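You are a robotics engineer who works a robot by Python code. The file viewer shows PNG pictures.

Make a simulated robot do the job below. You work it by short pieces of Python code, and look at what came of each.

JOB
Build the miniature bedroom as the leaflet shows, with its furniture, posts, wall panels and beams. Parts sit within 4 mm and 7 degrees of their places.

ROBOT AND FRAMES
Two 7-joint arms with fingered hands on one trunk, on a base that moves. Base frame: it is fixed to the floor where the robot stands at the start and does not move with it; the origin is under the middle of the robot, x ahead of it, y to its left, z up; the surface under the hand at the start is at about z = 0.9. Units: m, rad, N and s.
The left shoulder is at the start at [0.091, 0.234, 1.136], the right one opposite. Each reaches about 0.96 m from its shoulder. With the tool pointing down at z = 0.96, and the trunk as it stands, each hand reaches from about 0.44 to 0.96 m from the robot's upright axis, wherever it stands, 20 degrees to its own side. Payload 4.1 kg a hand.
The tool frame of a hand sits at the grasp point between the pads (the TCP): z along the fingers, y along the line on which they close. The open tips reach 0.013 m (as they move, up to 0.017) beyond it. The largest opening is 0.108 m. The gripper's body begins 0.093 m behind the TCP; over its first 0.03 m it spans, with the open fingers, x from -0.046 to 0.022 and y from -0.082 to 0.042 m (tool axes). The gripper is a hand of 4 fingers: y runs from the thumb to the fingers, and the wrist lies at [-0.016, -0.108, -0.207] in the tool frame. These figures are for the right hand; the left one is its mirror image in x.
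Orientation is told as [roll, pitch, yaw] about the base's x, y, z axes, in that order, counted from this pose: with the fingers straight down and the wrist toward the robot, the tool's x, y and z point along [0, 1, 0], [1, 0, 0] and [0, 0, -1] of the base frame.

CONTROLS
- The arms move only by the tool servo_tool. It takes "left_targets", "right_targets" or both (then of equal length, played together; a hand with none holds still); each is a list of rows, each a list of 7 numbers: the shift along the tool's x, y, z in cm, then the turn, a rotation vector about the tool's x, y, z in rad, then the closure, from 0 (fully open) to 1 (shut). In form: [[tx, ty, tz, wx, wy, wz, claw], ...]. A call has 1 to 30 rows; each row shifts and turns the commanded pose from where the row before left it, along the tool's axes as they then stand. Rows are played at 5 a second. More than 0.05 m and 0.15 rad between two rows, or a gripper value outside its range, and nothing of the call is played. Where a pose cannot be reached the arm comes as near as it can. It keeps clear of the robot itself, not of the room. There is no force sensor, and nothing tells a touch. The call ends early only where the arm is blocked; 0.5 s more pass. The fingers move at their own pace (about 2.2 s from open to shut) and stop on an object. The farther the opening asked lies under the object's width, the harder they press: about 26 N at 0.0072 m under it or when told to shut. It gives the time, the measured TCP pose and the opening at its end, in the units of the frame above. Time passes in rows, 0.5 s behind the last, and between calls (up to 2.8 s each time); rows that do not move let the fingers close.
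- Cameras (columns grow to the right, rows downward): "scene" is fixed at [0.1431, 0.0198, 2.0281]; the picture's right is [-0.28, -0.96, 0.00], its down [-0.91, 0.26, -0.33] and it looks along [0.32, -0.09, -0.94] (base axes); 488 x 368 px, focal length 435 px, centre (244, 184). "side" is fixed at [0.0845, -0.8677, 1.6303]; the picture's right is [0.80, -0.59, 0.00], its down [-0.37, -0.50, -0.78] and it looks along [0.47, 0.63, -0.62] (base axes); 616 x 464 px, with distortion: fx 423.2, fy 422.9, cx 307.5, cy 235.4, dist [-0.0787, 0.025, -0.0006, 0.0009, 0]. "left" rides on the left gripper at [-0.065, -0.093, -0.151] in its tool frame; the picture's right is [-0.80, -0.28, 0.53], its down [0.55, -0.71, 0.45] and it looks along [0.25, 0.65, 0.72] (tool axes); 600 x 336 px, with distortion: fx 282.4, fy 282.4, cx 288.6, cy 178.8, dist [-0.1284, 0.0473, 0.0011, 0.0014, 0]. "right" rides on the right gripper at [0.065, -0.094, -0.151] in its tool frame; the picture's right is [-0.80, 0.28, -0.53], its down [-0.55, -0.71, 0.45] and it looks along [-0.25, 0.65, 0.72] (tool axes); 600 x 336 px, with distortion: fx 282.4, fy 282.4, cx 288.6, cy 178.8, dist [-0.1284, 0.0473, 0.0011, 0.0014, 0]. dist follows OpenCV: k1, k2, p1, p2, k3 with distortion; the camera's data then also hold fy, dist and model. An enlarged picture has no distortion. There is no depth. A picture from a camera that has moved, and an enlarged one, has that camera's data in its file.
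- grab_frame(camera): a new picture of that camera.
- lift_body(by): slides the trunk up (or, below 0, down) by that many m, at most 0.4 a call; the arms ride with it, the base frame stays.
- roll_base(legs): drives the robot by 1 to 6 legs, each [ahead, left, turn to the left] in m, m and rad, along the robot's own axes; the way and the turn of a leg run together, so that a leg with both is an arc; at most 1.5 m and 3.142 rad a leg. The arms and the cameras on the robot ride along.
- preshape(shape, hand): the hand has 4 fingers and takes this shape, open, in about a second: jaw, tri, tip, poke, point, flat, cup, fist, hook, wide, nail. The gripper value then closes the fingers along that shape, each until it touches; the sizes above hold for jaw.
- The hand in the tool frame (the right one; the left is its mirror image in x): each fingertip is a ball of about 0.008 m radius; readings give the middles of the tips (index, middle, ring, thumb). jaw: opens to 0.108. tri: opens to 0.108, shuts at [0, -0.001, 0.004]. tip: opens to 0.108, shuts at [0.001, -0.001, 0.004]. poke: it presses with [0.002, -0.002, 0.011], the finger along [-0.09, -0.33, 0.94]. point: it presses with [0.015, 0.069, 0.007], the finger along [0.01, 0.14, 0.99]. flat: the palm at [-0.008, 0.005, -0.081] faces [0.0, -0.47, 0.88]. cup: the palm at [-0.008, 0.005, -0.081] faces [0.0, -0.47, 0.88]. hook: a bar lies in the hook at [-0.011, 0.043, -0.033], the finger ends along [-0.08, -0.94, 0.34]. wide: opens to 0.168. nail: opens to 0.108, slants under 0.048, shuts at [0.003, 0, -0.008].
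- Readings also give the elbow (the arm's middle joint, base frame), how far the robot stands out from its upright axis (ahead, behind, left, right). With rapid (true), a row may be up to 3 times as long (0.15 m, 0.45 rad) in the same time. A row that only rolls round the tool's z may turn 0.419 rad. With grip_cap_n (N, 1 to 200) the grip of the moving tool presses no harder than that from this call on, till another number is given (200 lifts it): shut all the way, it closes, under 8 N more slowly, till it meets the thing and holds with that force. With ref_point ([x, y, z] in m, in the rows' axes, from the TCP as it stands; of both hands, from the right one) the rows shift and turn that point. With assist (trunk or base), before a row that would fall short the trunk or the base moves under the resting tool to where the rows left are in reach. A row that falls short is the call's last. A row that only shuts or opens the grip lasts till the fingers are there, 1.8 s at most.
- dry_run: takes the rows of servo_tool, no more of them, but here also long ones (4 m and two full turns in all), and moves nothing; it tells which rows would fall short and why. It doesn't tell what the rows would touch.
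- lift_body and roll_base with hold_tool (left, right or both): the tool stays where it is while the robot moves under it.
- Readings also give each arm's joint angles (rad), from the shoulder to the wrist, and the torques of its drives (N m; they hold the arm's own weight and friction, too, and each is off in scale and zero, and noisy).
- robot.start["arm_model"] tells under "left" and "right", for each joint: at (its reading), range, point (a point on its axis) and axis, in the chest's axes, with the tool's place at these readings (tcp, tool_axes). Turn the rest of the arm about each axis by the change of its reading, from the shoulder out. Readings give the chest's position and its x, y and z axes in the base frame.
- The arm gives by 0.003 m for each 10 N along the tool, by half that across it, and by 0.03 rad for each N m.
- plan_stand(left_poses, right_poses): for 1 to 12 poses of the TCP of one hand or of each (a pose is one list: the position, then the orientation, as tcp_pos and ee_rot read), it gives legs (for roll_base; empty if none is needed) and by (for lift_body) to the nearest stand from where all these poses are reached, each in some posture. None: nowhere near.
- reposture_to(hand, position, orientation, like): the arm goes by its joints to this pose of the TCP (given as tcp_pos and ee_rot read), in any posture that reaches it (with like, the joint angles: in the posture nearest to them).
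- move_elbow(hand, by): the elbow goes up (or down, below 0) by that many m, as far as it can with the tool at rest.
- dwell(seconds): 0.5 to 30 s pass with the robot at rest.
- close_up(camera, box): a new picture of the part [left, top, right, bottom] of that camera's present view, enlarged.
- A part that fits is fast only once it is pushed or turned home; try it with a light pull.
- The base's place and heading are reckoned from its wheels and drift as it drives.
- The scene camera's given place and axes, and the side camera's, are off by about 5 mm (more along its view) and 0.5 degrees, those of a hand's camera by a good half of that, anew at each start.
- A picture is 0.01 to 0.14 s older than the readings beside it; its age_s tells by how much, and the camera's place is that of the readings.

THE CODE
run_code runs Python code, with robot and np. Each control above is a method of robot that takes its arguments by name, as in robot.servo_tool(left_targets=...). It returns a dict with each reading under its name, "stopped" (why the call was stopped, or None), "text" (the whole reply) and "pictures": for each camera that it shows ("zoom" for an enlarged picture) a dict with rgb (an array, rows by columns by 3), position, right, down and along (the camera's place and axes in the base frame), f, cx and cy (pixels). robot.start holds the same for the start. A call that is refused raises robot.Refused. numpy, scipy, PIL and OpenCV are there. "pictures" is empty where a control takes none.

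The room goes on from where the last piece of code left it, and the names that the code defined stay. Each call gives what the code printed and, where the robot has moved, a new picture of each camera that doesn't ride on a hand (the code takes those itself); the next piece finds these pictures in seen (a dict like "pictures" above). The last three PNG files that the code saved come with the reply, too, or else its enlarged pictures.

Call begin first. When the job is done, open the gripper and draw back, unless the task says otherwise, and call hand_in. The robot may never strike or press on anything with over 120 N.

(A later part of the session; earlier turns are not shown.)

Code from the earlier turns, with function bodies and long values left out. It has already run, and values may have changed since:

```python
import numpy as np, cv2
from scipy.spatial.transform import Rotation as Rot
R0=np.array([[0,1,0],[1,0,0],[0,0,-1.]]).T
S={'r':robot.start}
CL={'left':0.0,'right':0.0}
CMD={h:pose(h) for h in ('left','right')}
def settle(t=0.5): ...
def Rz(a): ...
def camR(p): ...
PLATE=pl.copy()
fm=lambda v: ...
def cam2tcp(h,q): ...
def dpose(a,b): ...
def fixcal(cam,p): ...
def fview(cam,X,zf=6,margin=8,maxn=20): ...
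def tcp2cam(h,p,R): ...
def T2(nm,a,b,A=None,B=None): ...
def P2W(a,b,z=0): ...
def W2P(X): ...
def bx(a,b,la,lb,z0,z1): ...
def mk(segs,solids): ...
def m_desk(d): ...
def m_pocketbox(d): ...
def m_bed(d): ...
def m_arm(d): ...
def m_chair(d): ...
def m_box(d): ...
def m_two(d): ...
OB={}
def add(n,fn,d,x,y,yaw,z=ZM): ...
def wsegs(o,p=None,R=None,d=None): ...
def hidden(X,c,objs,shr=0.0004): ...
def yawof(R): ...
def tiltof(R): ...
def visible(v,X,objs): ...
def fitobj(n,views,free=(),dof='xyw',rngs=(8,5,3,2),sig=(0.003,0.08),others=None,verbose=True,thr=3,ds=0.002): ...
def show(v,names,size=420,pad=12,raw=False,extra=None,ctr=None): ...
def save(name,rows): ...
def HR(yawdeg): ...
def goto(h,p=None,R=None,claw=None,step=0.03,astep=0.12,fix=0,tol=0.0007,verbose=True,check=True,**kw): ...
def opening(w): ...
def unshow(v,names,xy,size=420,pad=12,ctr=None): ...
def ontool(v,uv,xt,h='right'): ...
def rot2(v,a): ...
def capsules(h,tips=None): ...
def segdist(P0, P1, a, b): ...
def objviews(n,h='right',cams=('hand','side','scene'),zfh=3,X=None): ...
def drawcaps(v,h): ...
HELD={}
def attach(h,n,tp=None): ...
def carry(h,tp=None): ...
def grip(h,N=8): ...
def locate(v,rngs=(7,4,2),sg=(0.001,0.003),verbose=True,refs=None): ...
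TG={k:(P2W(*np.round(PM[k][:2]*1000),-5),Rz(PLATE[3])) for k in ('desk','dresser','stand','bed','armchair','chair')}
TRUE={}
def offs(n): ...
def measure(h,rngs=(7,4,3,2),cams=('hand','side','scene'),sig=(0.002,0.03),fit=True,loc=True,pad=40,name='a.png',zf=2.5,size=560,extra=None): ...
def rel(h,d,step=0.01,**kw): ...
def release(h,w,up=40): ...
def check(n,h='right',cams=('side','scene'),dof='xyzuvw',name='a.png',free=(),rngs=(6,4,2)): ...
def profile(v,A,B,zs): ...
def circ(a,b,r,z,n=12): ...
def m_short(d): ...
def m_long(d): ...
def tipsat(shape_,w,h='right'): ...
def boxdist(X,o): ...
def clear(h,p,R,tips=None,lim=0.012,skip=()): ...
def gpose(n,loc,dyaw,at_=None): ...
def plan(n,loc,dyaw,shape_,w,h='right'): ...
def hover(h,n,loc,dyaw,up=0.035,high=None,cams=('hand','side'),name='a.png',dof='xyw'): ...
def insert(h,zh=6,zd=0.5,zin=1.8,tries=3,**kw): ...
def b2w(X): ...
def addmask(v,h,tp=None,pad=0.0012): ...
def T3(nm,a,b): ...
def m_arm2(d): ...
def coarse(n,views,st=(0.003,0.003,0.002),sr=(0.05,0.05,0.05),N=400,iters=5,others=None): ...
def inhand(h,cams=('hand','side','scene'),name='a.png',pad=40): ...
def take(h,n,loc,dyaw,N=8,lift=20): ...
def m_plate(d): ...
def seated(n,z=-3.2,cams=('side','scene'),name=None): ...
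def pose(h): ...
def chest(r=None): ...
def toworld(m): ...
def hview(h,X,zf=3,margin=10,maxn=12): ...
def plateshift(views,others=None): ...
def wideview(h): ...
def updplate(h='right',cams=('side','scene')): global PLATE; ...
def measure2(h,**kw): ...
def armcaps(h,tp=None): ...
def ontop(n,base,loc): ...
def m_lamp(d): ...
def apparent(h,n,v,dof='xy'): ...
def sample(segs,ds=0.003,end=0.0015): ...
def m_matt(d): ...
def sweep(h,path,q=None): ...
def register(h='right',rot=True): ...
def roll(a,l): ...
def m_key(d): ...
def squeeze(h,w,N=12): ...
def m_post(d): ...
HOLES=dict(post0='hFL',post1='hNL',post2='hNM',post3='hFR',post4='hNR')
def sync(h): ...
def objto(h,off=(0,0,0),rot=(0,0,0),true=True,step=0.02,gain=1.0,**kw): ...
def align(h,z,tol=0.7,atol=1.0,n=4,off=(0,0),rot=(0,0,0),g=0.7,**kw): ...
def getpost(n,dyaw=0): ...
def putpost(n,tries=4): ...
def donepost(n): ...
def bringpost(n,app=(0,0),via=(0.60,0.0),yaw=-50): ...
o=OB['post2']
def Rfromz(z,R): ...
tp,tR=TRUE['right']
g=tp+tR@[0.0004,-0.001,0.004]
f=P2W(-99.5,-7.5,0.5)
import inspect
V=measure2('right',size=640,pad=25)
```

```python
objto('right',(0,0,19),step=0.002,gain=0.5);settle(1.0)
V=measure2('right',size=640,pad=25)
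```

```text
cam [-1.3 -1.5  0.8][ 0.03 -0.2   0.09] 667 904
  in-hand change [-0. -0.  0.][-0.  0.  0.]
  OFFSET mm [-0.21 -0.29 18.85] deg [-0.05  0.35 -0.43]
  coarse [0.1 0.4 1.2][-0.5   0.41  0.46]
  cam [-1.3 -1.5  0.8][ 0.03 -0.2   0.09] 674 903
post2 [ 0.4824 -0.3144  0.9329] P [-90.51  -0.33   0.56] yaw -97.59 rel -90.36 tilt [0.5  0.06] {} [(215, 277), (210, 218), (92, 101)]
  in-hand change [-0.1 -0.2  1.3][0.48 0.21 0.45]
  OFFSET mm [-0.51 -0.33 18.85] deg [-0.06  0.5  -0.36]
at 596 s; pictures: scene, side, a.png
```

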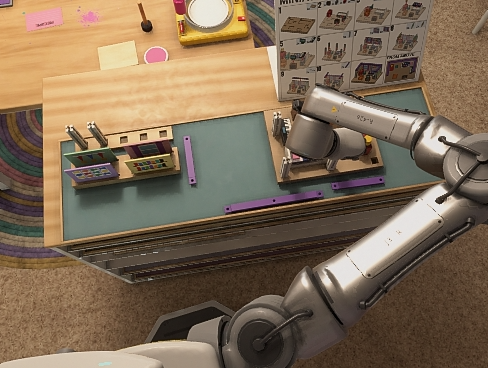

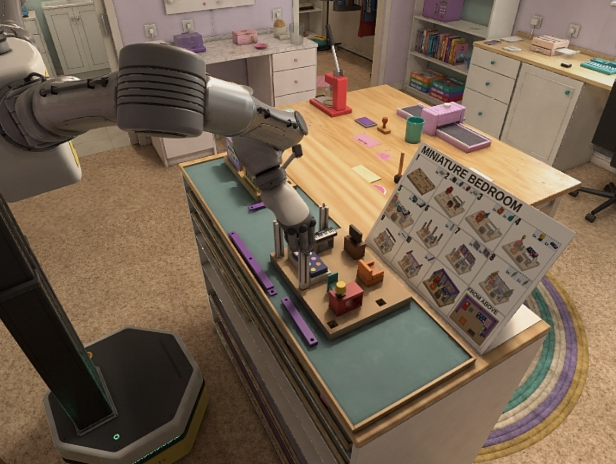

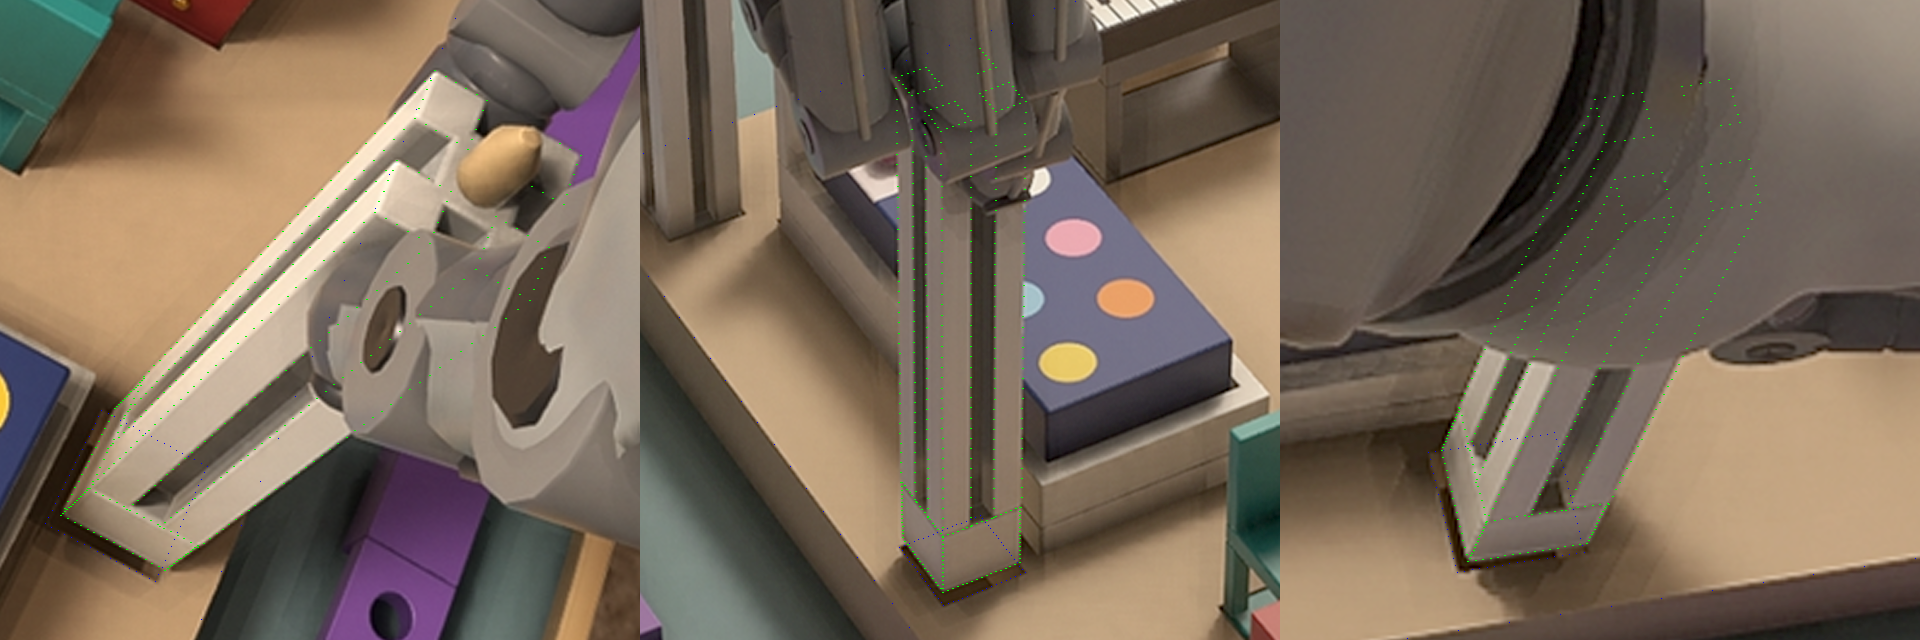

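```python
objto('right',(0,0,12),step=0.002,gain=0.7);settle(0.5)
V=measure2('right',size=640,pad=25)
```

```text
cam [-0.3 -2.1  1.1][ 0.2  -0.17  0.17] 663 888
  in-hand change [ 0. -0.  0.][-0. -0.  0.]
  OFFSET mm [-1.02 -0.23 11.17] deg [-0.17  0.03  0.13]
  coarse [0.5 0.3 1.1][-0.57 -0.13  0.45]
  cam [-0.4 -2.1  1. ][ 0.22 -0.18  0.18] 652 888
post2 [ 0.483  -0.3139  0.9246] P [-89.97   0.16  -7.75] yaw -96.36 rel -89.12 tilt [-0.67 -0.27] {} [(218, 270), (187, 195), (49, 59)]
  in-hand change [ 0.2 -0.6  1.8][ 0.97  0.53 -0.16]
  OFFSET mm [ 0.03  0.16 10.54] deg [ 0.26 -0.67  0.88]
at 599 s; pictures: scene, side, a.png
```

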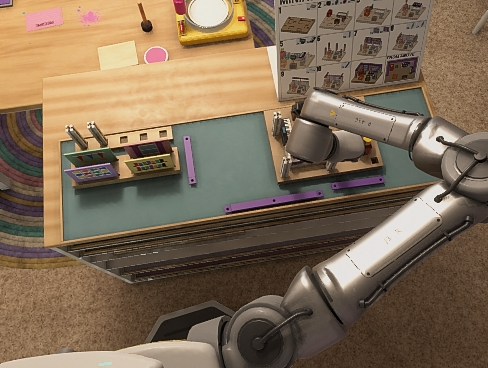

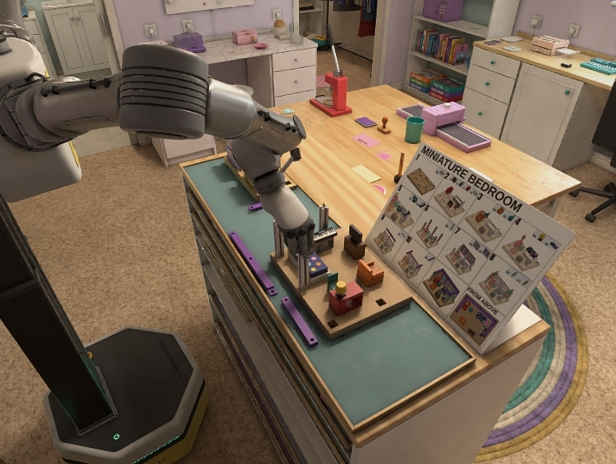

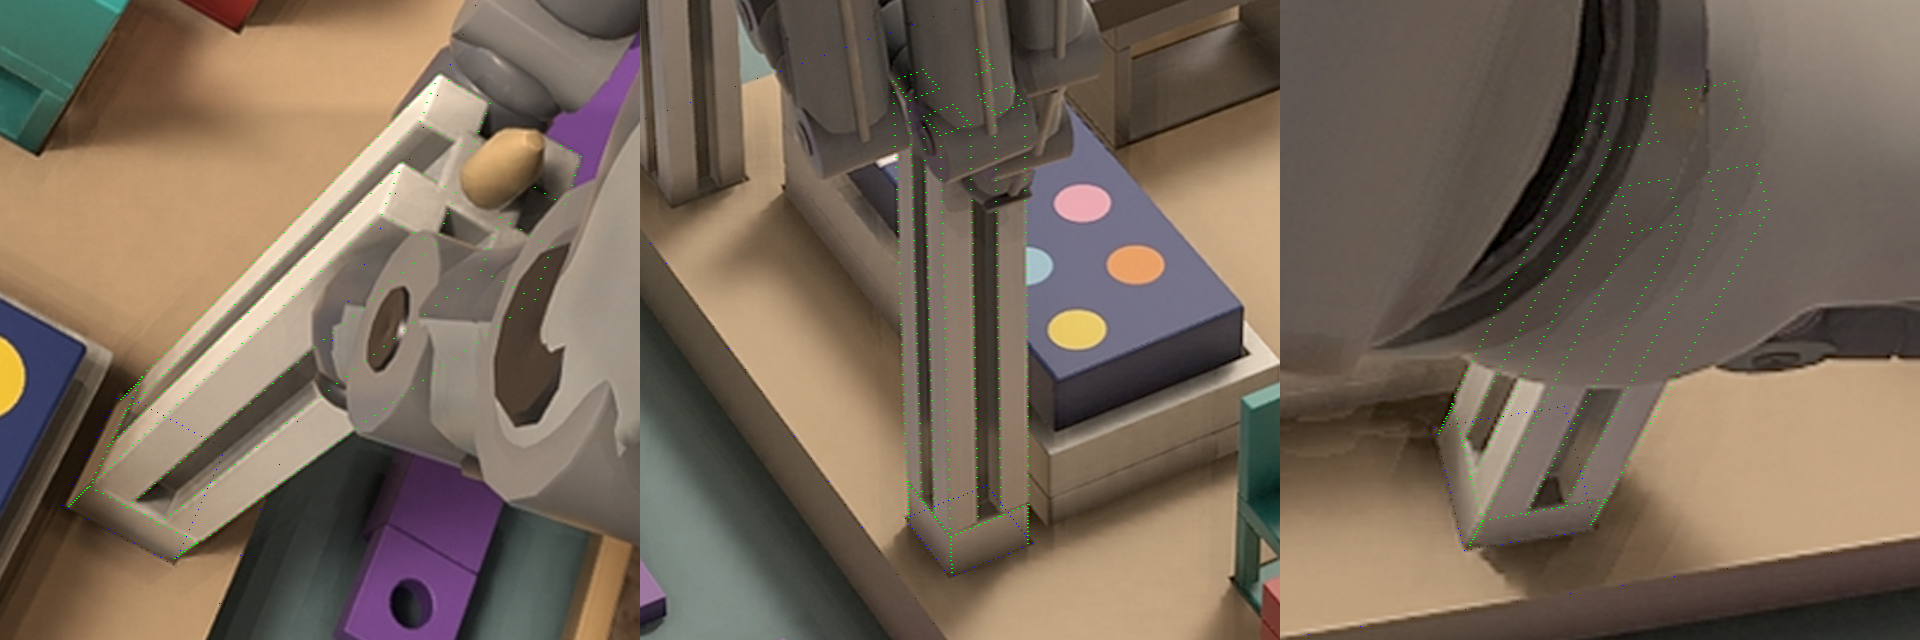

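```python
objto('right',(0,0,3),step=0.002,gain=0.5);settle(0.5)
V=measure2('right',size=640,pad=25,name=None)
e,a=offs('post2')
if e[2]<5.5:
    objto('right',(0,0,-1),step=0.002,gain=0.5);settle(0.5)
V=measure2('right',size=640,pad=25)
```

```text
cam [-1.9 -1.9  2. ][ 0.04 -0.19  0.17] 615 834
  in-hand change [ 0. -0.  0.][-0.  0. -0.]
  OFFSET mm [-0.12  0.33  4.02] deg [ 0.32 -0.08  0.31]
  coarse [0.4 0.5 1.9][-0.68  0.42  0.49]
  cam [-1.9 -1.9  2. ][ 0.03 -0.19  0.17] 611 820
post2 [ 0.483  -0.3137  0.918 ] P [-89.92   0.42 -14.28] yaw -96.27 rel -89.03 tilt [-0.11 -0.36] {} [(150, 239), (170, 195), (62, 77)]
  in-hand change [ 0.1 -0.4  1.9][ 0.77  0.39 -0.07]
  OFFSET mm [0.08 0.42 4.02] deg [ 0.36 -0.12  0.97]
  cam [-0.9 -1.1 -0. ][ 0.19 -0.28  0.19] 567 858
  in-hand change [ 0. -0.  0.][ 0.  0. -0.]
  OFFSET mm [-0.29  0.53 -1.5 ] deg [ 0.29 -0.05  0.44]
  coarse [0.3 0.3 1.8][-0.82  0.15 -0.57]
  cam [-0.9 -1.1 -0.1][ 0.19 -0.28  0.19] 577 864
post2 [ 0.4831 -0.3139  0.9142] P [-89.86   0.23 -18.12] yaw -97.19 rel -89.95 tilt [-0.21  0.2 ] {} [(177, 254), (177, 185), (65, 71)]
  in-hand change [ 0.3 -0.3  0.1][ 0.36  0.21 -0.14]
  OFFSET mm [0.14 0.23 0.17] deg [-0.2  -0.21  0.05]
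at 602 s; pictures: scene, side, a.png
```

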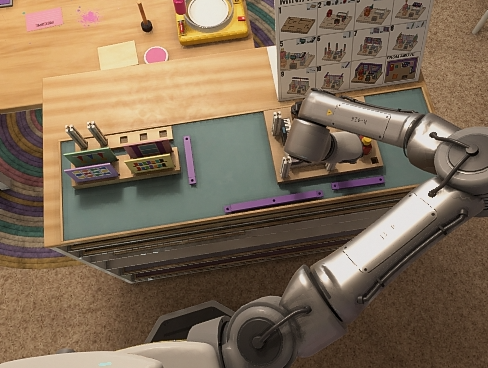

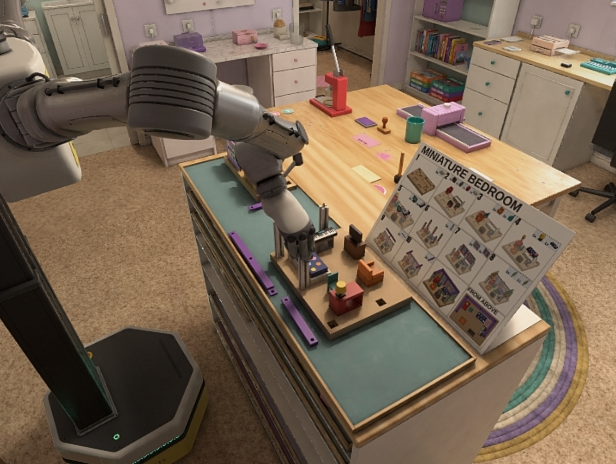

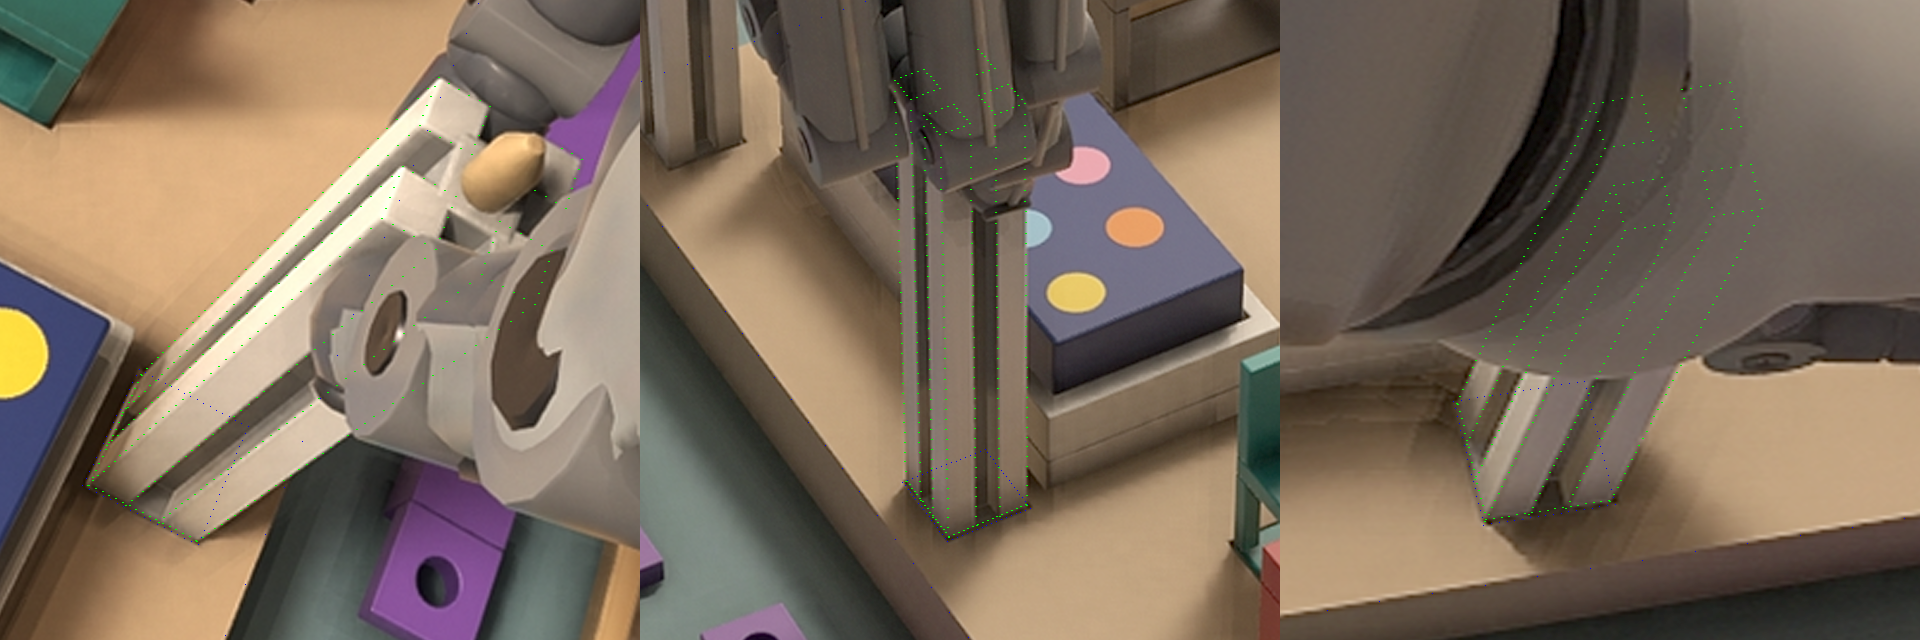

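```python
donepost('post2');V=updplate();print(PLATE,np.degrees(PLATE[3]))
for n in ['post3','post4']: print(n,OB[n]['p'],W2P(OB[n]['p']),yawof(OB[n]['R']),W2P(TG[n][0]),yawof(TG[n][1]),HOLES[n])
print(OB['post0']['d'])
```

```text
open 0.0341
right [ 0.62   -0.0178  1.1299] yaw -7.2 err [-0.   2.2 -0.1][-0.04 -0.34  0.14] w 0.0341 q [ 1.89  1.27 -1.91  2.03 -1.98  0.98 -1.69]
post2 [ 0.4829 -0.314   0.9141] P [-90.03   0.05 -18.21] yaw -97.18 rel -89.94 tilt [-0.01  0.01] {} [(289, 294), (220, 229)]
  OFFSET mm [-0.03  0.05  0.09] deg [-0.01 -0.01  0.06]
plate [ 0.5724 -0.3253  0.9323] P [0.21 0.15 0.  ] yaw -7.26 rel -0.02 tilt [0. 0.] {} [(132, 134), (47, 47)]
[ 0.5724 -0.3253  0.9323 -0.1266] -7.2554912247990115
post3 [0.7348 0.2533 0.91  ] [ 88.037  594.4868 -22.3   ] -7.267208079178396 [  35.     -125.      -18.2973] -97.25549122479902 hFR
post4 [0.7417 0.3069 0.91  ] [ 88.0481 648.4868 -22.3   ] -7.267208079178396 [ -90.     -125.      -18.2973] -97.25549122479902 hNR
{'w': np.float64(17.721566669728173), 'H': np.float64(123.37098939773198), 'g': np.float64(5.231268389497061), 'z0': np.float64(18.4618876185181), 'zb': np.float64(2.897271101921926), 'fw': np.float64(17.40644038785499)}
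at 609 s; pictures: scene, side, b.png
```

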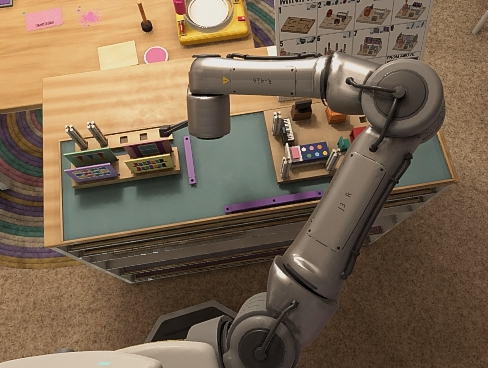

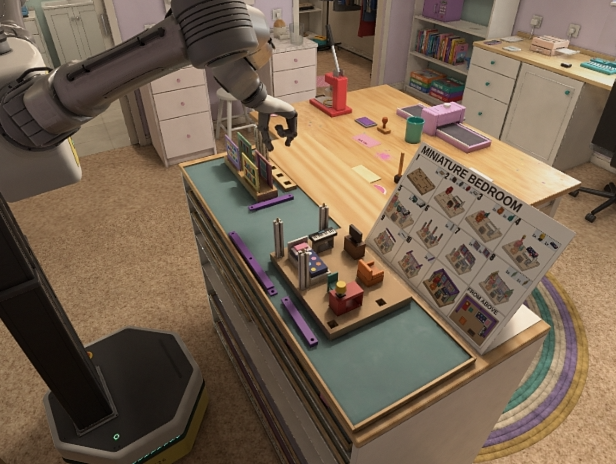

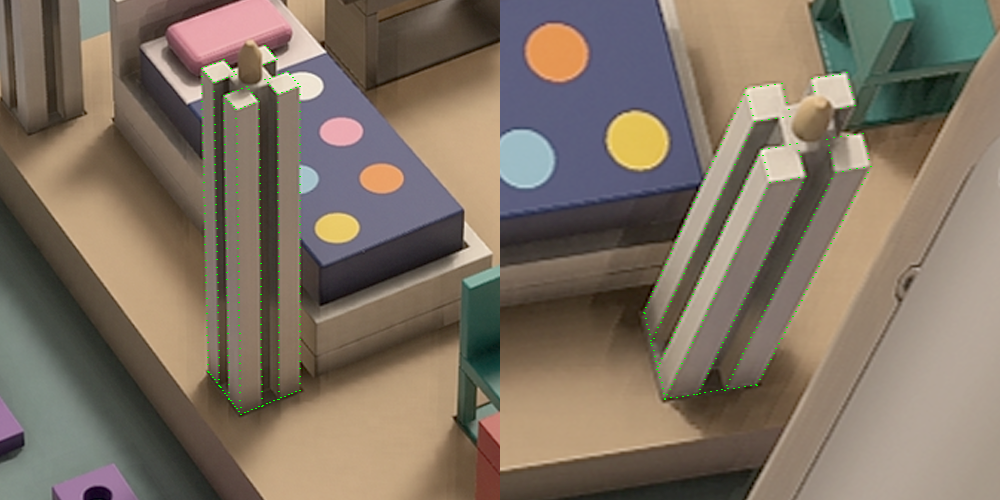

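```python
for n in ['post3','post4']: OB[n]['p']=OB[n]['p']+Rz(PLATE[3])@np.array([0.0005,0.002,0])
getpost('post3')
```

```text
coarse [0.3 1.9 0. ][0.28 0.02 0.12]
post3 [0.7356 0.2574 0.91  ] P [ 88.34 598.63 -22.3 ] yaw -6.66 rel 0.59 tilt [ 0.05 -0.27] {} [(123, 125), (325, 343)]
right [0.7323 0.2572 1.1007] yaw -6.4 err [-3.3 -0.2  0.7][0.07 0.11 0.3 ] w 0.0341 q [ 1.84  0.5  -1.76  1.35 -1.83  1.07 -1.66]
right [0.7345 0.2571 1.0584] yaw -6.4 err [-1.1 -0.3 -0.6][0.07 0.11 0.3 ] w 0.0341 q [ 1.79  0.47 -1.79  1.33 -1.89  1.03 -1.62]
post3 [0.7354 0.257  0.91  ] P [ 88.14 598.2  -22.3 ] yaw -6.66 rel 0.59 tilt [ 0.05 -0.27] {} [(247, 303), (265, 286)]
  moved [-0.3 -0.4  0. ]
post3 [0.7348 0.2575 0.91  ] P [ 87.45 598.68 -22.3 ] yaw -6.66 rel 0.59 tilt [ 0.05 -0.27] {} [(261, 320)]
apparent [-0.6199  0.5542  0.    ]
right [0.7338 0.2574 1.0231] yaw -6.4 err [-1.  -0.1 -0.9][0.07 0.11 0.3 ] w 0.0341 q [ 1.74  0.44 -1.81  1.31 -1.94  1.01 -1.58]
w 0.0178 [[0.2, 17.1, 5.3], [-10.5, -4.1, -51.0], [-27.2, -8.5, -60.4], [-0.2, -18.2, 3.8]]
w 0.0079 [[1.2, 10.8, 4.0], [-9.5, -4.4, -58.8], [-26.4, -6.4, -65.8], [0.3, -14.1, 3.1]]
0.0077 [[0.0019, 0.0098, 0.0041], [-0.0086, -0.0031, -0.0585], [-0.0274, -0.0056, -0.0673], [0.0005, -0.0125, 0.0026]]
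  coarse [-2.5  2.7 -1. ][ 1.35 -0.96 -3.77]
post3 [0.7335 0.2606 0.9446] P [ 85.83 601.59  12.32] yaw -10.45 rel -3.19 tilt [-0.46 -1.78] {} [(207, 252), (298, 319)]
  rel [  4.294   -1.1287 114.4468]
at 624 s; pictures: scene, side, a.png
```

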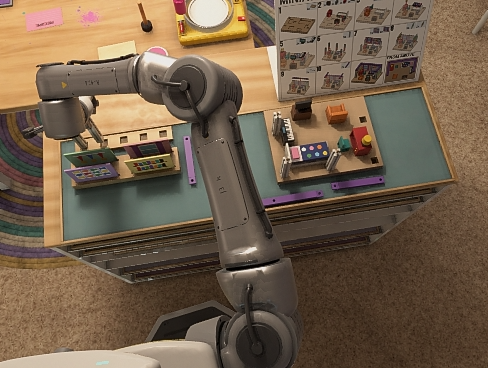

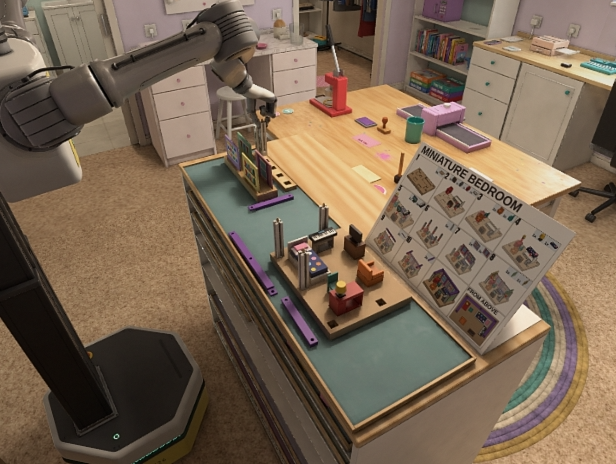

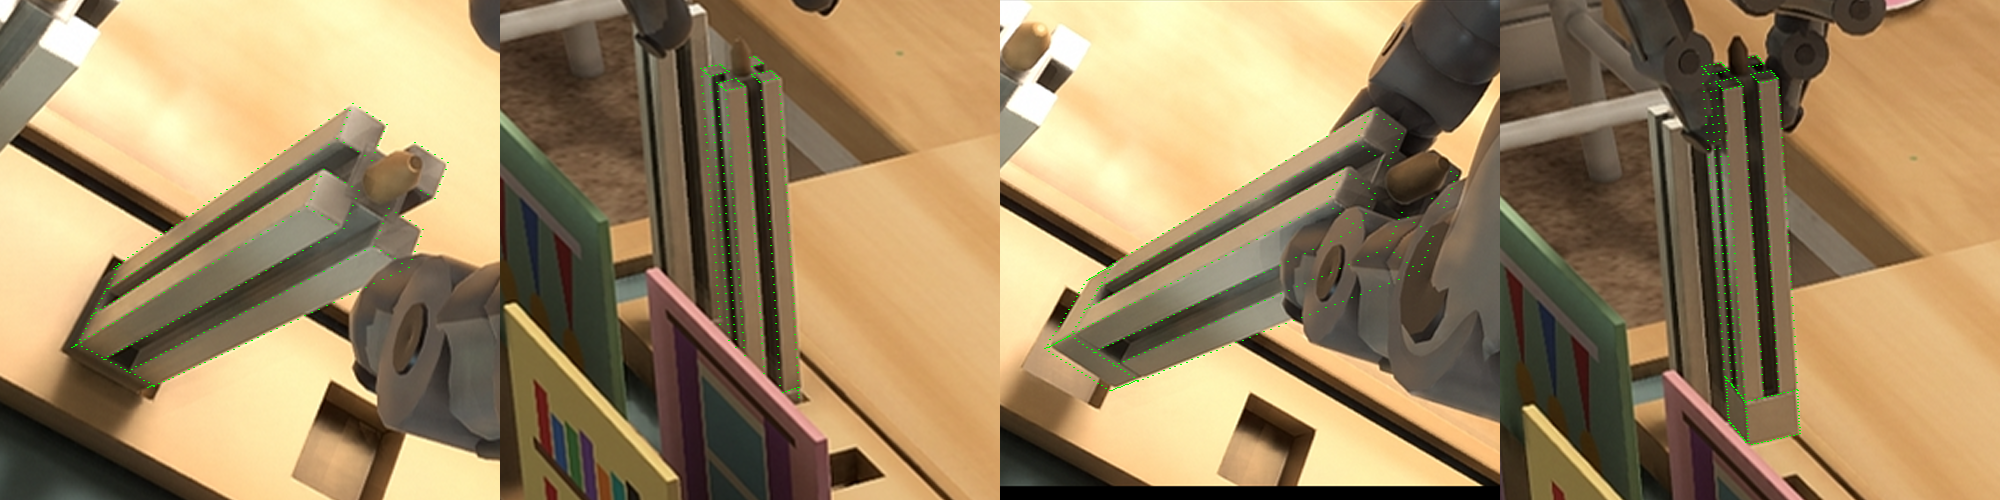

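```python
squeeze('right',4);settle(1.0);print(S['r']['right_gripper_width'],S['r']['right_fingertips'])
V=inhand('right',cams=('hand','side'))
settle(2.0);print(S['r']['right_gripper_width'],S['r']['right_fingertips'])
V=inhand('right',cams=('hand','side'))
```

```text
w 0.0047 [[0.7, 10.1, 4.9], [-9.1, -3.1, -63.3], [-27.1, -5.1, -69.7], [0.5, -12.5, 2.6]]
0.0048 [[0.0013, 0.0084, 0.0043], [-0.0091, -0.0031, -0.0633], [-0.0274, -0.0037, -0.0705], [0.0005, -0.0125, 0.0026]]
  coarse [-0.7  0.1  0.5][0.29 1.81 1.  ]
post3 [0.7306 0.2611 0.9451] P [ 82.88 601.69  12.78] yaw -9.8 rel -2.55 tilt [ 1.3  -1.74] {} [(245, 295), (280, 316)]
  rel [  4.3454  -3.9704 113.8014]
0.0059 [[0.0011, 0.009, 0.0036], [-0.009, -0.0013, -0.0642], [-0.0273, -0.0062, -0.0718], [0.0005, -0.0125, 0.0026]]
  coarse [-0.2  0.4 -0. ][0.17 0.04 0.11]
post3 [0.7302 0.2619 0.9451] P [ 82.36 602.43  12.79] yaw -9.32 rel -2.07 tilt [ 1.5 -2.1] {} [(223, 286), (274, 313)]
  rel [  5.1017  -4.4798 113.792 ]
at 628 s; pictures: scene, side, a.png
```

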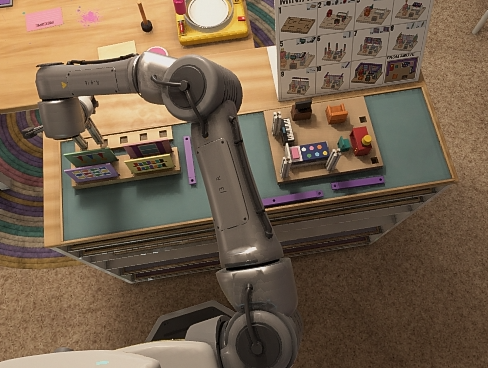

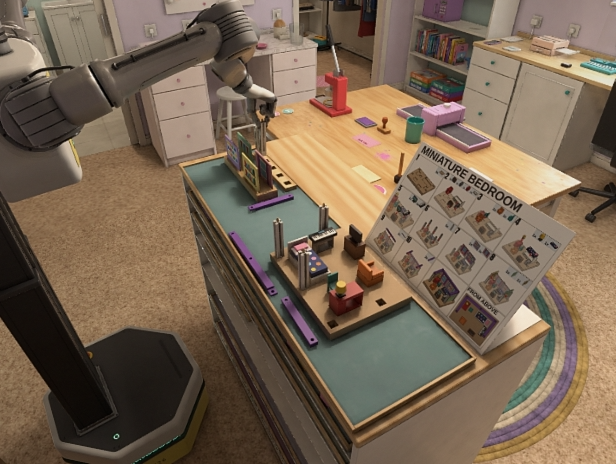

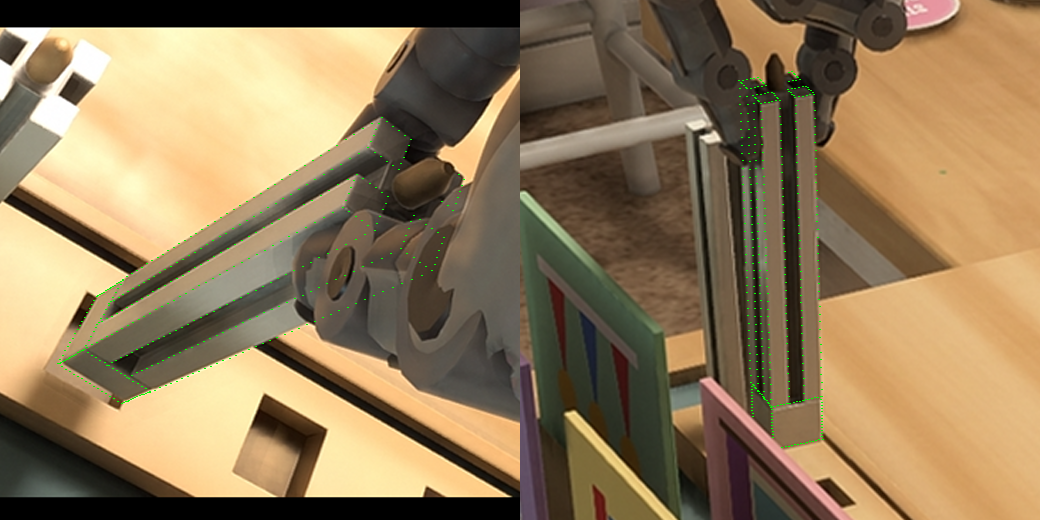

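```python
n,t,Rr=HELD['right']
for z in (165,110,32,0):
    po=TG[n][0]+[0,0,z/1000];R=TG[n][1]@Rr.T;p=po-R@t
    print(z,p,clear('right',p,R,lim=0.06,skip=[n]))
print(OB['leaflet']['p'],W2P(OB['leaflet']['p']),OB['leaflet']['d'],W2P(wsegs(OB['leaflet']).reshape(-1,3)[0]))
print(np.array([W2P(x) for x in wsegs(OB['leaflet']).reshape(-1,3)]).round(0))
sweep('right',[([0.73,0.26,1.17],-7),([0.6,0,1.205],-50),(p+[0,0,0.165],-97),(p,-97)])
```

```text
165 [ 0.5902 -0.4554  1.193 ] {}
110 [ 0.5902 -0.4554  1.138 ] {}
32 [ 0.5902 -0.4554  1.06  ] {}
0 [ 0.5902 -0.4554  1.028 ] {'desk': (53.6, 't3'), 'armchair': (51.8, 't3')}
[ 0.7047 -0.4594  0.9091] [ 148.14   -116.3142  -23.1955] {'la': 6, 'lb': 420, 'h': 305} [302.1434  92.135  241.3151]
[[ 302.   92.  241.]
 [ 312. -328.  233.]
 [ 312. -328.  233.]
 [ 307. -328.  236.]
 [ 307. -328.  236.]
 [ 297.   92.  244.]
 [ 297.   92.  244.]
 [ 302.   92.  241.]
 [ 302.   92.  241.]
 [ 146.   94.  -21.]
 [ 312. -328.  233.]
 [ 156. -326.  -29.]
 [ 307. -328.  236.]
 [ 150. -326.  -26.]
 [ 297.   92.  244.]
 [ 141.   93.  -17.]
 [ 146.   94.  -21.]
 [ 156. -326.  -29.]
 [ 156. -326.  -29.]
 [ 150. -326.  -26.]
 [ 150. -326.  -26.]
 [ 141.   93.  -17.]
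 [ 141.   93.  -17.]
 [ 146.   94.  -21.]]
[0.73, 0.26, 1.17] -7 [ 1.92  0.55 -1.71  1.34 -1.74  1.14 -1.75]
[0.6, 0, 1.205] -50 [ 2.06  1.09 -1.88  1.93 -1.69  1.5  -1.1 ]
[ 0.5902 -0.4554  1.193 ] -97 [ 1.89  1.57 -2.1   1.26 -1.76  1.46 -1.46]
[ 0.5902 -0.4554  1.028 ] -97 [ 1.58  1.44 -2.15  1.24 -1.73  1.16 -1.25]
at 628 s; pictures: none, as the robot has not moved
```

```python
LAST={}
src=inspect.getsource(fitobj).replace("    if verbose: print(n,o['p'],'P'","    LAST['st']=st\n    if verbose: print(n,o['p'],'P'")
exec(src)
def good(lim=0.62):
    st=LAST['st'];a=sum(s[0] for s in st)/max(1,sum(s[1] for s in st));ok=a>lim
    if not ok: print('LOST?',round(a,2))
    return ok
def m2(t=0.8,**kw):
    settle(t);kw.setdefault('size',640);kw.setdefault('pad',25);V=measure2('right',**kw)
    assert good();return V
V=bringpost('post3');print(good())
```

```text
right [0.6022 0.0023 1.2061] yaw -49.6 err [2.2 2.3 1.1][-0.05 -0.12  0.38] w 0.0055 q [ 2.06  1.08 -1.88  1.94 -1.69  1.5  -1.09]
right [ 0.5918 -0.4562  1.1915] yaw -94.0 err [ 1.6 -0.8 -1.5][-0.01  0.22  0.27] w 0.0063 q [ 1.89  1.56 -2.09  1.28 -1.78  1.47 -1.5 ]
right [ 0.5898 -0.4553  1.1375] yaw -94.0 err [-0.4  0.1 -0.5][-0.01  0.22  0.27] w 0.0062 q [ 1.79  1.54 -2.1   1.3  -1.79  1.38 -1.42]
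  cam [-0.3 -0.9  0.8][ 0.01  0.07 -0.07] 151 168
  in-hand change [0. 0. 0.][-0.  0. -0.]
  OFFSET mm [ -0.47  -1.66 110.  ] deg [-0.23  0.17  0.24]
  coarse [0.7 0.2 0.8][ 0.16 -0.8   1.82]
  cam [-0.4 -0.8  0.8][ 0.01  0.06 -0.06] 151 167
post3 [ 0.5925 -0.4549  1.0241] P [  36.26 -126.     91.79] yaw -95.53 rel -88.28 tilt [-0.66 -0.16] {} [(185, 293), (214, 232), (252, 265)]
  in-hand change [ 0.2 -0.   0.7][0.14 0.04 0.34]
  OFFSET mm [  1.26  -1.   110.09] deg [ 0.15 -0.66  1.72]
  cam [-0.6 -0.1  1. ][-0.09 -0.05 -0.08] 79 93
  in-hand change [0. 0. 0.][-0. -0. -0.]
  OFFSET mm [ 3.23  2.45 32.  ] deg [ 0.11 -0.3   0.06]
  coarse [-0.3 -1.  -0.2][-0.28 -0.1   3.96]
  cam [-0.6 -0.1  1. ][-0.07 -0.06 -0.08] 77 93
post3 [ 0.5947 -0.4531  0.9457] P [  38.21 -123.94   13.41] yaw -93.04 rel -85.78 tilt [-0.36  0.09] {} [(149, 247), (132, 232), (201, 264)]
  in-hand change [0.  0.1 0.1][ 0.01 -0.07 -0.2 ]
  OFFSET mm [ 3.21  1.06 31.71] deg [-0.11 -0.36  4.22]
True
at 640 s; pictures: scene, side, a.png
```

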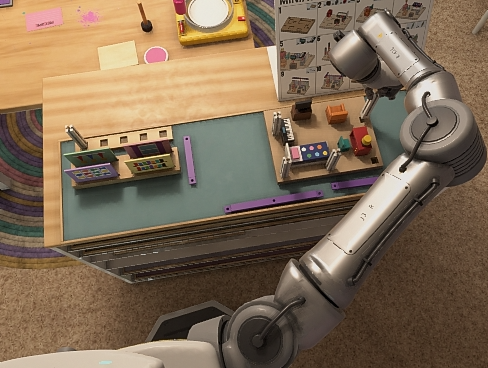

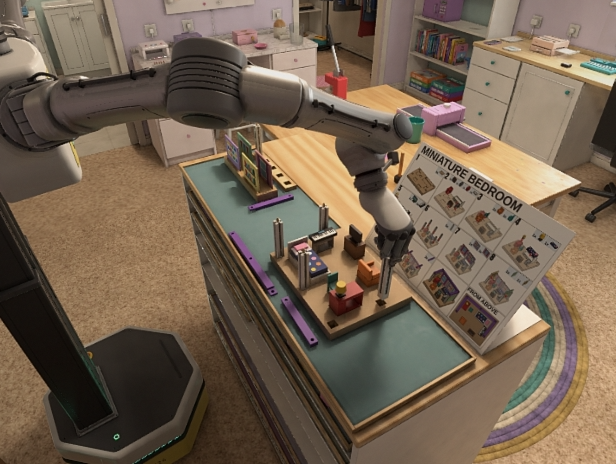

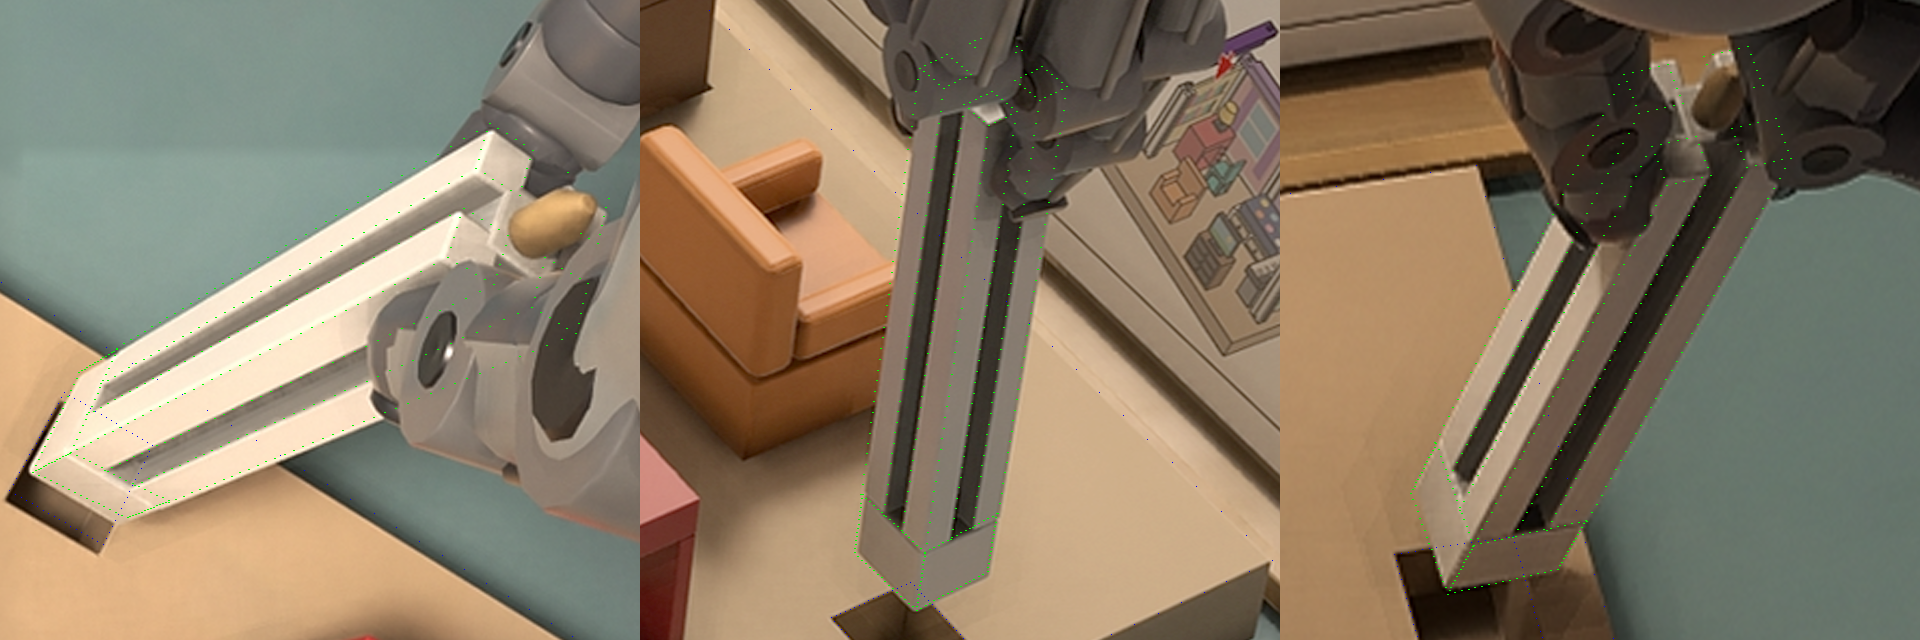

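```python
V=m2(1.0,name=None)
objto('right',(0,0,26),step=0.004);V=m2(1.0,name=None);V=m2(1.0)
print(S['r']['right_gripper_width'])
```

```text
cam [-0.7 -0.   1.1][-0.08 -0.05 -0.08] 78 90
  in-hand change [0. 0. 0.][0. 0. 0.]
  OFFSET mm [ 3.01  1.24 32.29] deg [-0.12 -0.38  4.23]
  coarse [0.1 0.4 0.8][ 0.62 -0.19 -1.13]
  cam [-0.7 -0.1  1.1][-0.07 -0.05 -0.09] 79 95
post3 [ 0.5947 -0.4519  0.947 ] P [  38.15 -122.74   14.69] yaw -93.82 rel -86.56 tilt [-0.43 -0.54] {} [(149, 261), (129, 231), (197, 265)]
  in-hand change [-0.   0.1  0.2][-0.   -0.05 -0.35]
  OFFSET mm [ 3.15  2.26 32.99] deg [ 0.53 -0.45  3.43]
  cam [-0.4 -0.5 -0.9][ 0.08 -0.04 -0.  ] 113 132
  in-hand change [-0. -0. -0.][ 0. -0.  0.]
  OFFSET mm [-0.71 -1.21 25.81] deg [0.24 0.17 0.02]
  coarse [ 0.3  0.7 -0.3][-1.18 -0.19 -3.18]
  cam [-0.4 -0.5 -0.9][ 0.09 -0.04 -0.  ] 110 132
post3 [ 0.5909 -0.4556  0.9391] P [  34.85 -126.93    6.75] yaw -101.18 rel -93.93 tilt [-0.1   0.87] {} [(208, 299), (225, 233), (259, 273)]
  in-hand change [-0.   0.1  0.5][ 0.08 -0.05  0.76]
  OFFSET mm [-0.15 -1.93 25.04] deg [-0.86 -0.13 -3.93]
  cam [-0.4 -0.4 -0.8][ 0.11 -0.05 -0.01] 104 131
  in-hand change [ 0.  0. -0.][-0. -0. -0.]
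  OFFSET mm [-0.16 -1.92 25.13] deg [-0.84 -0.14 -3.93]
  coarse [-0.1  0.6  0.4][ 0.57  0.08 -0.25]
  cam [-0.4 -0.4 -0.8][ 0.11 -0.04 -0.01] 108 132
post3 [ 0.5908 -0.4544  0.9387] P [  34.57 -125.76    6.43] yaw -102.11 rel -94.86 tilt [0.01 0.13] {} [(211, 299), (227, 232), (260, 273)]
  in-hand change [0.1 0.  0.8][0.2  0.02 0.67]
  OFFSET mm [-0.43 -0.76 24.73] deg [-0.13  0.   -4.86]
0.0049
at 644 s; pictures: scene, side, a.png
```

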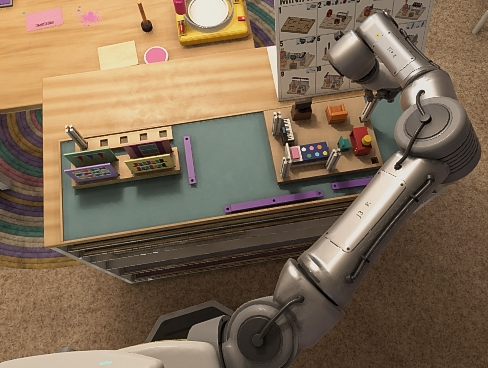

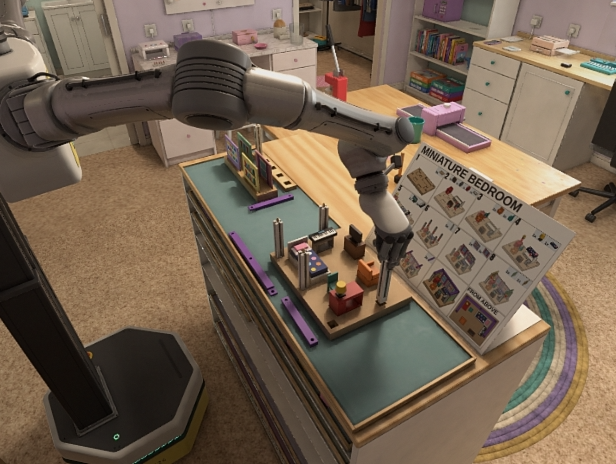

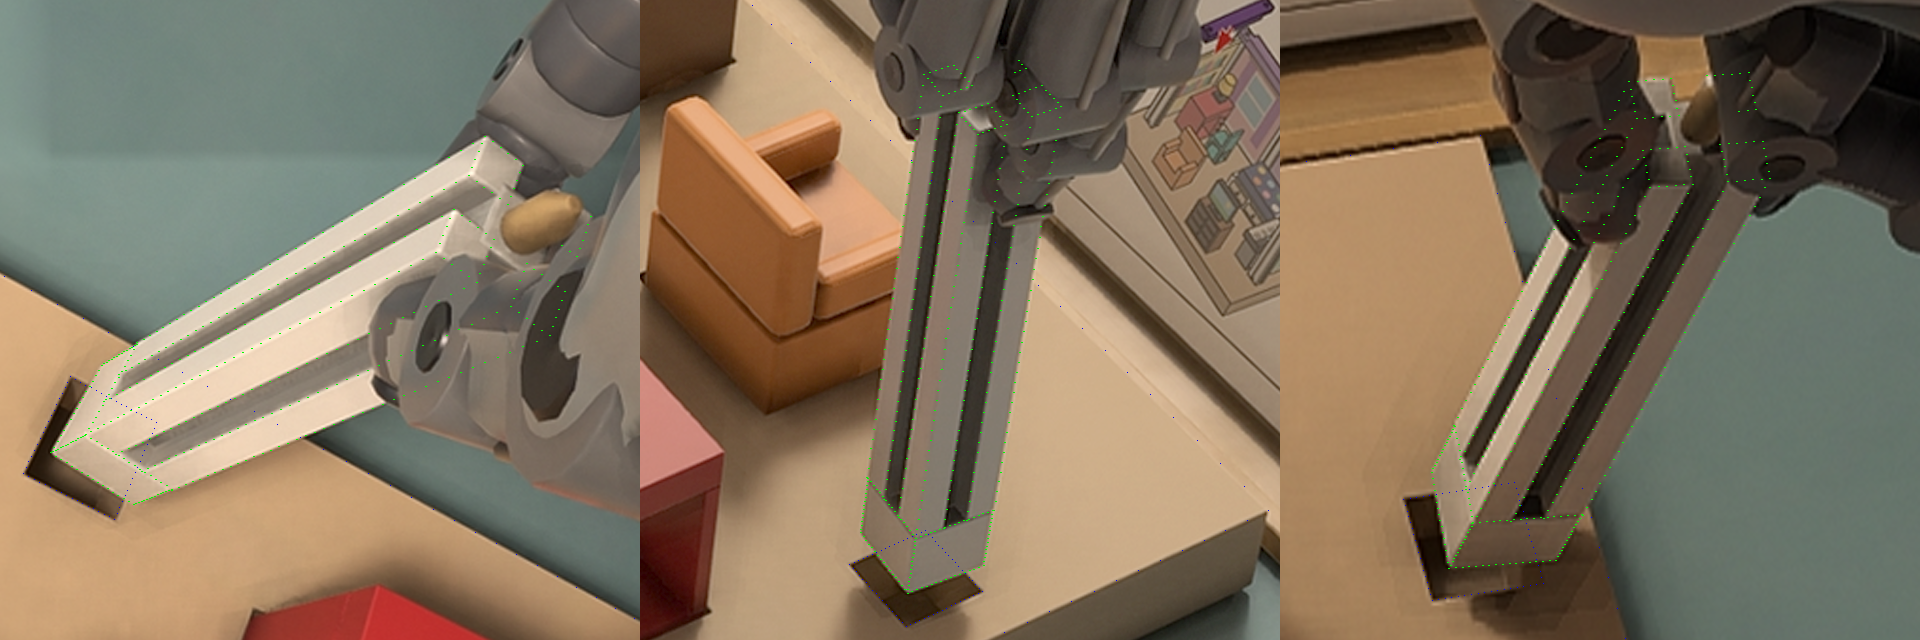

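```python
objto('right',(0,0,19.5),step=0.003);V=m2(1.0,name=None);V=m2(0.5)
```

```text
cam [-0.6 -0.8  0.5][0.01 0.02 0.02] 119 131
  in-hand change [0. 0. 0.][ 0. -0.  0.]
  OFFSET mm [-0.4  -0.2  19.56] deg [-0.17  0.19 -0.22]
  coarse [ 0.1 -0.5  1.2][-1.74  0.18  1.46]
  cam [-0.6 -0.8  0.5][0.01 0.03 0.02] 115 129
post3 [ 0.591  -0.4561  0.9337] P [  34.94 -127.43    1.42] yaw -96.22 rel -88.97 tilt [0.02 1.53] {} [(215, 290), (223, 230), (247, 260)]
  in-hand change [ 0.2 -0.4  1.1][0.4  0.15 0.18]
  OFFSET mm [-0.06 -2.43 19.72] deg [-1.53  0.03  1.03]
  cam [-0.6 -0.9  0.6][0.01 0.04 0.01] 118 132
  in-hand change [0. 0. 0.][0. 0. 0.]
  OFFSET mm [-0.07 -2.36 19.79] deg [-1.53  0.04  1.03]
  coarse [0.5 1.1 1.3][ 1.07 -0.46  0.28]
  cam [-0.6 -0.9  0.6][0.01 0.03 0.01] 117 131
post3 [ 0.5921 -0.4537  0.9341] P [  35.78 -124.91    1.78] yaw -96.98 rel -89.72 tilt [-0.41  0.3 ] {} [(216, 293), (228, 233), (256, 268)]
  in-hand change [ 0.1 -0.1  1. ][0.17 0.08 1.02]
  OFFSET mm [ 0.78  0.09 20.08] deg [-0.3  -0.41  0.28]
at 646 s; pictures: scene, side, a.png
```

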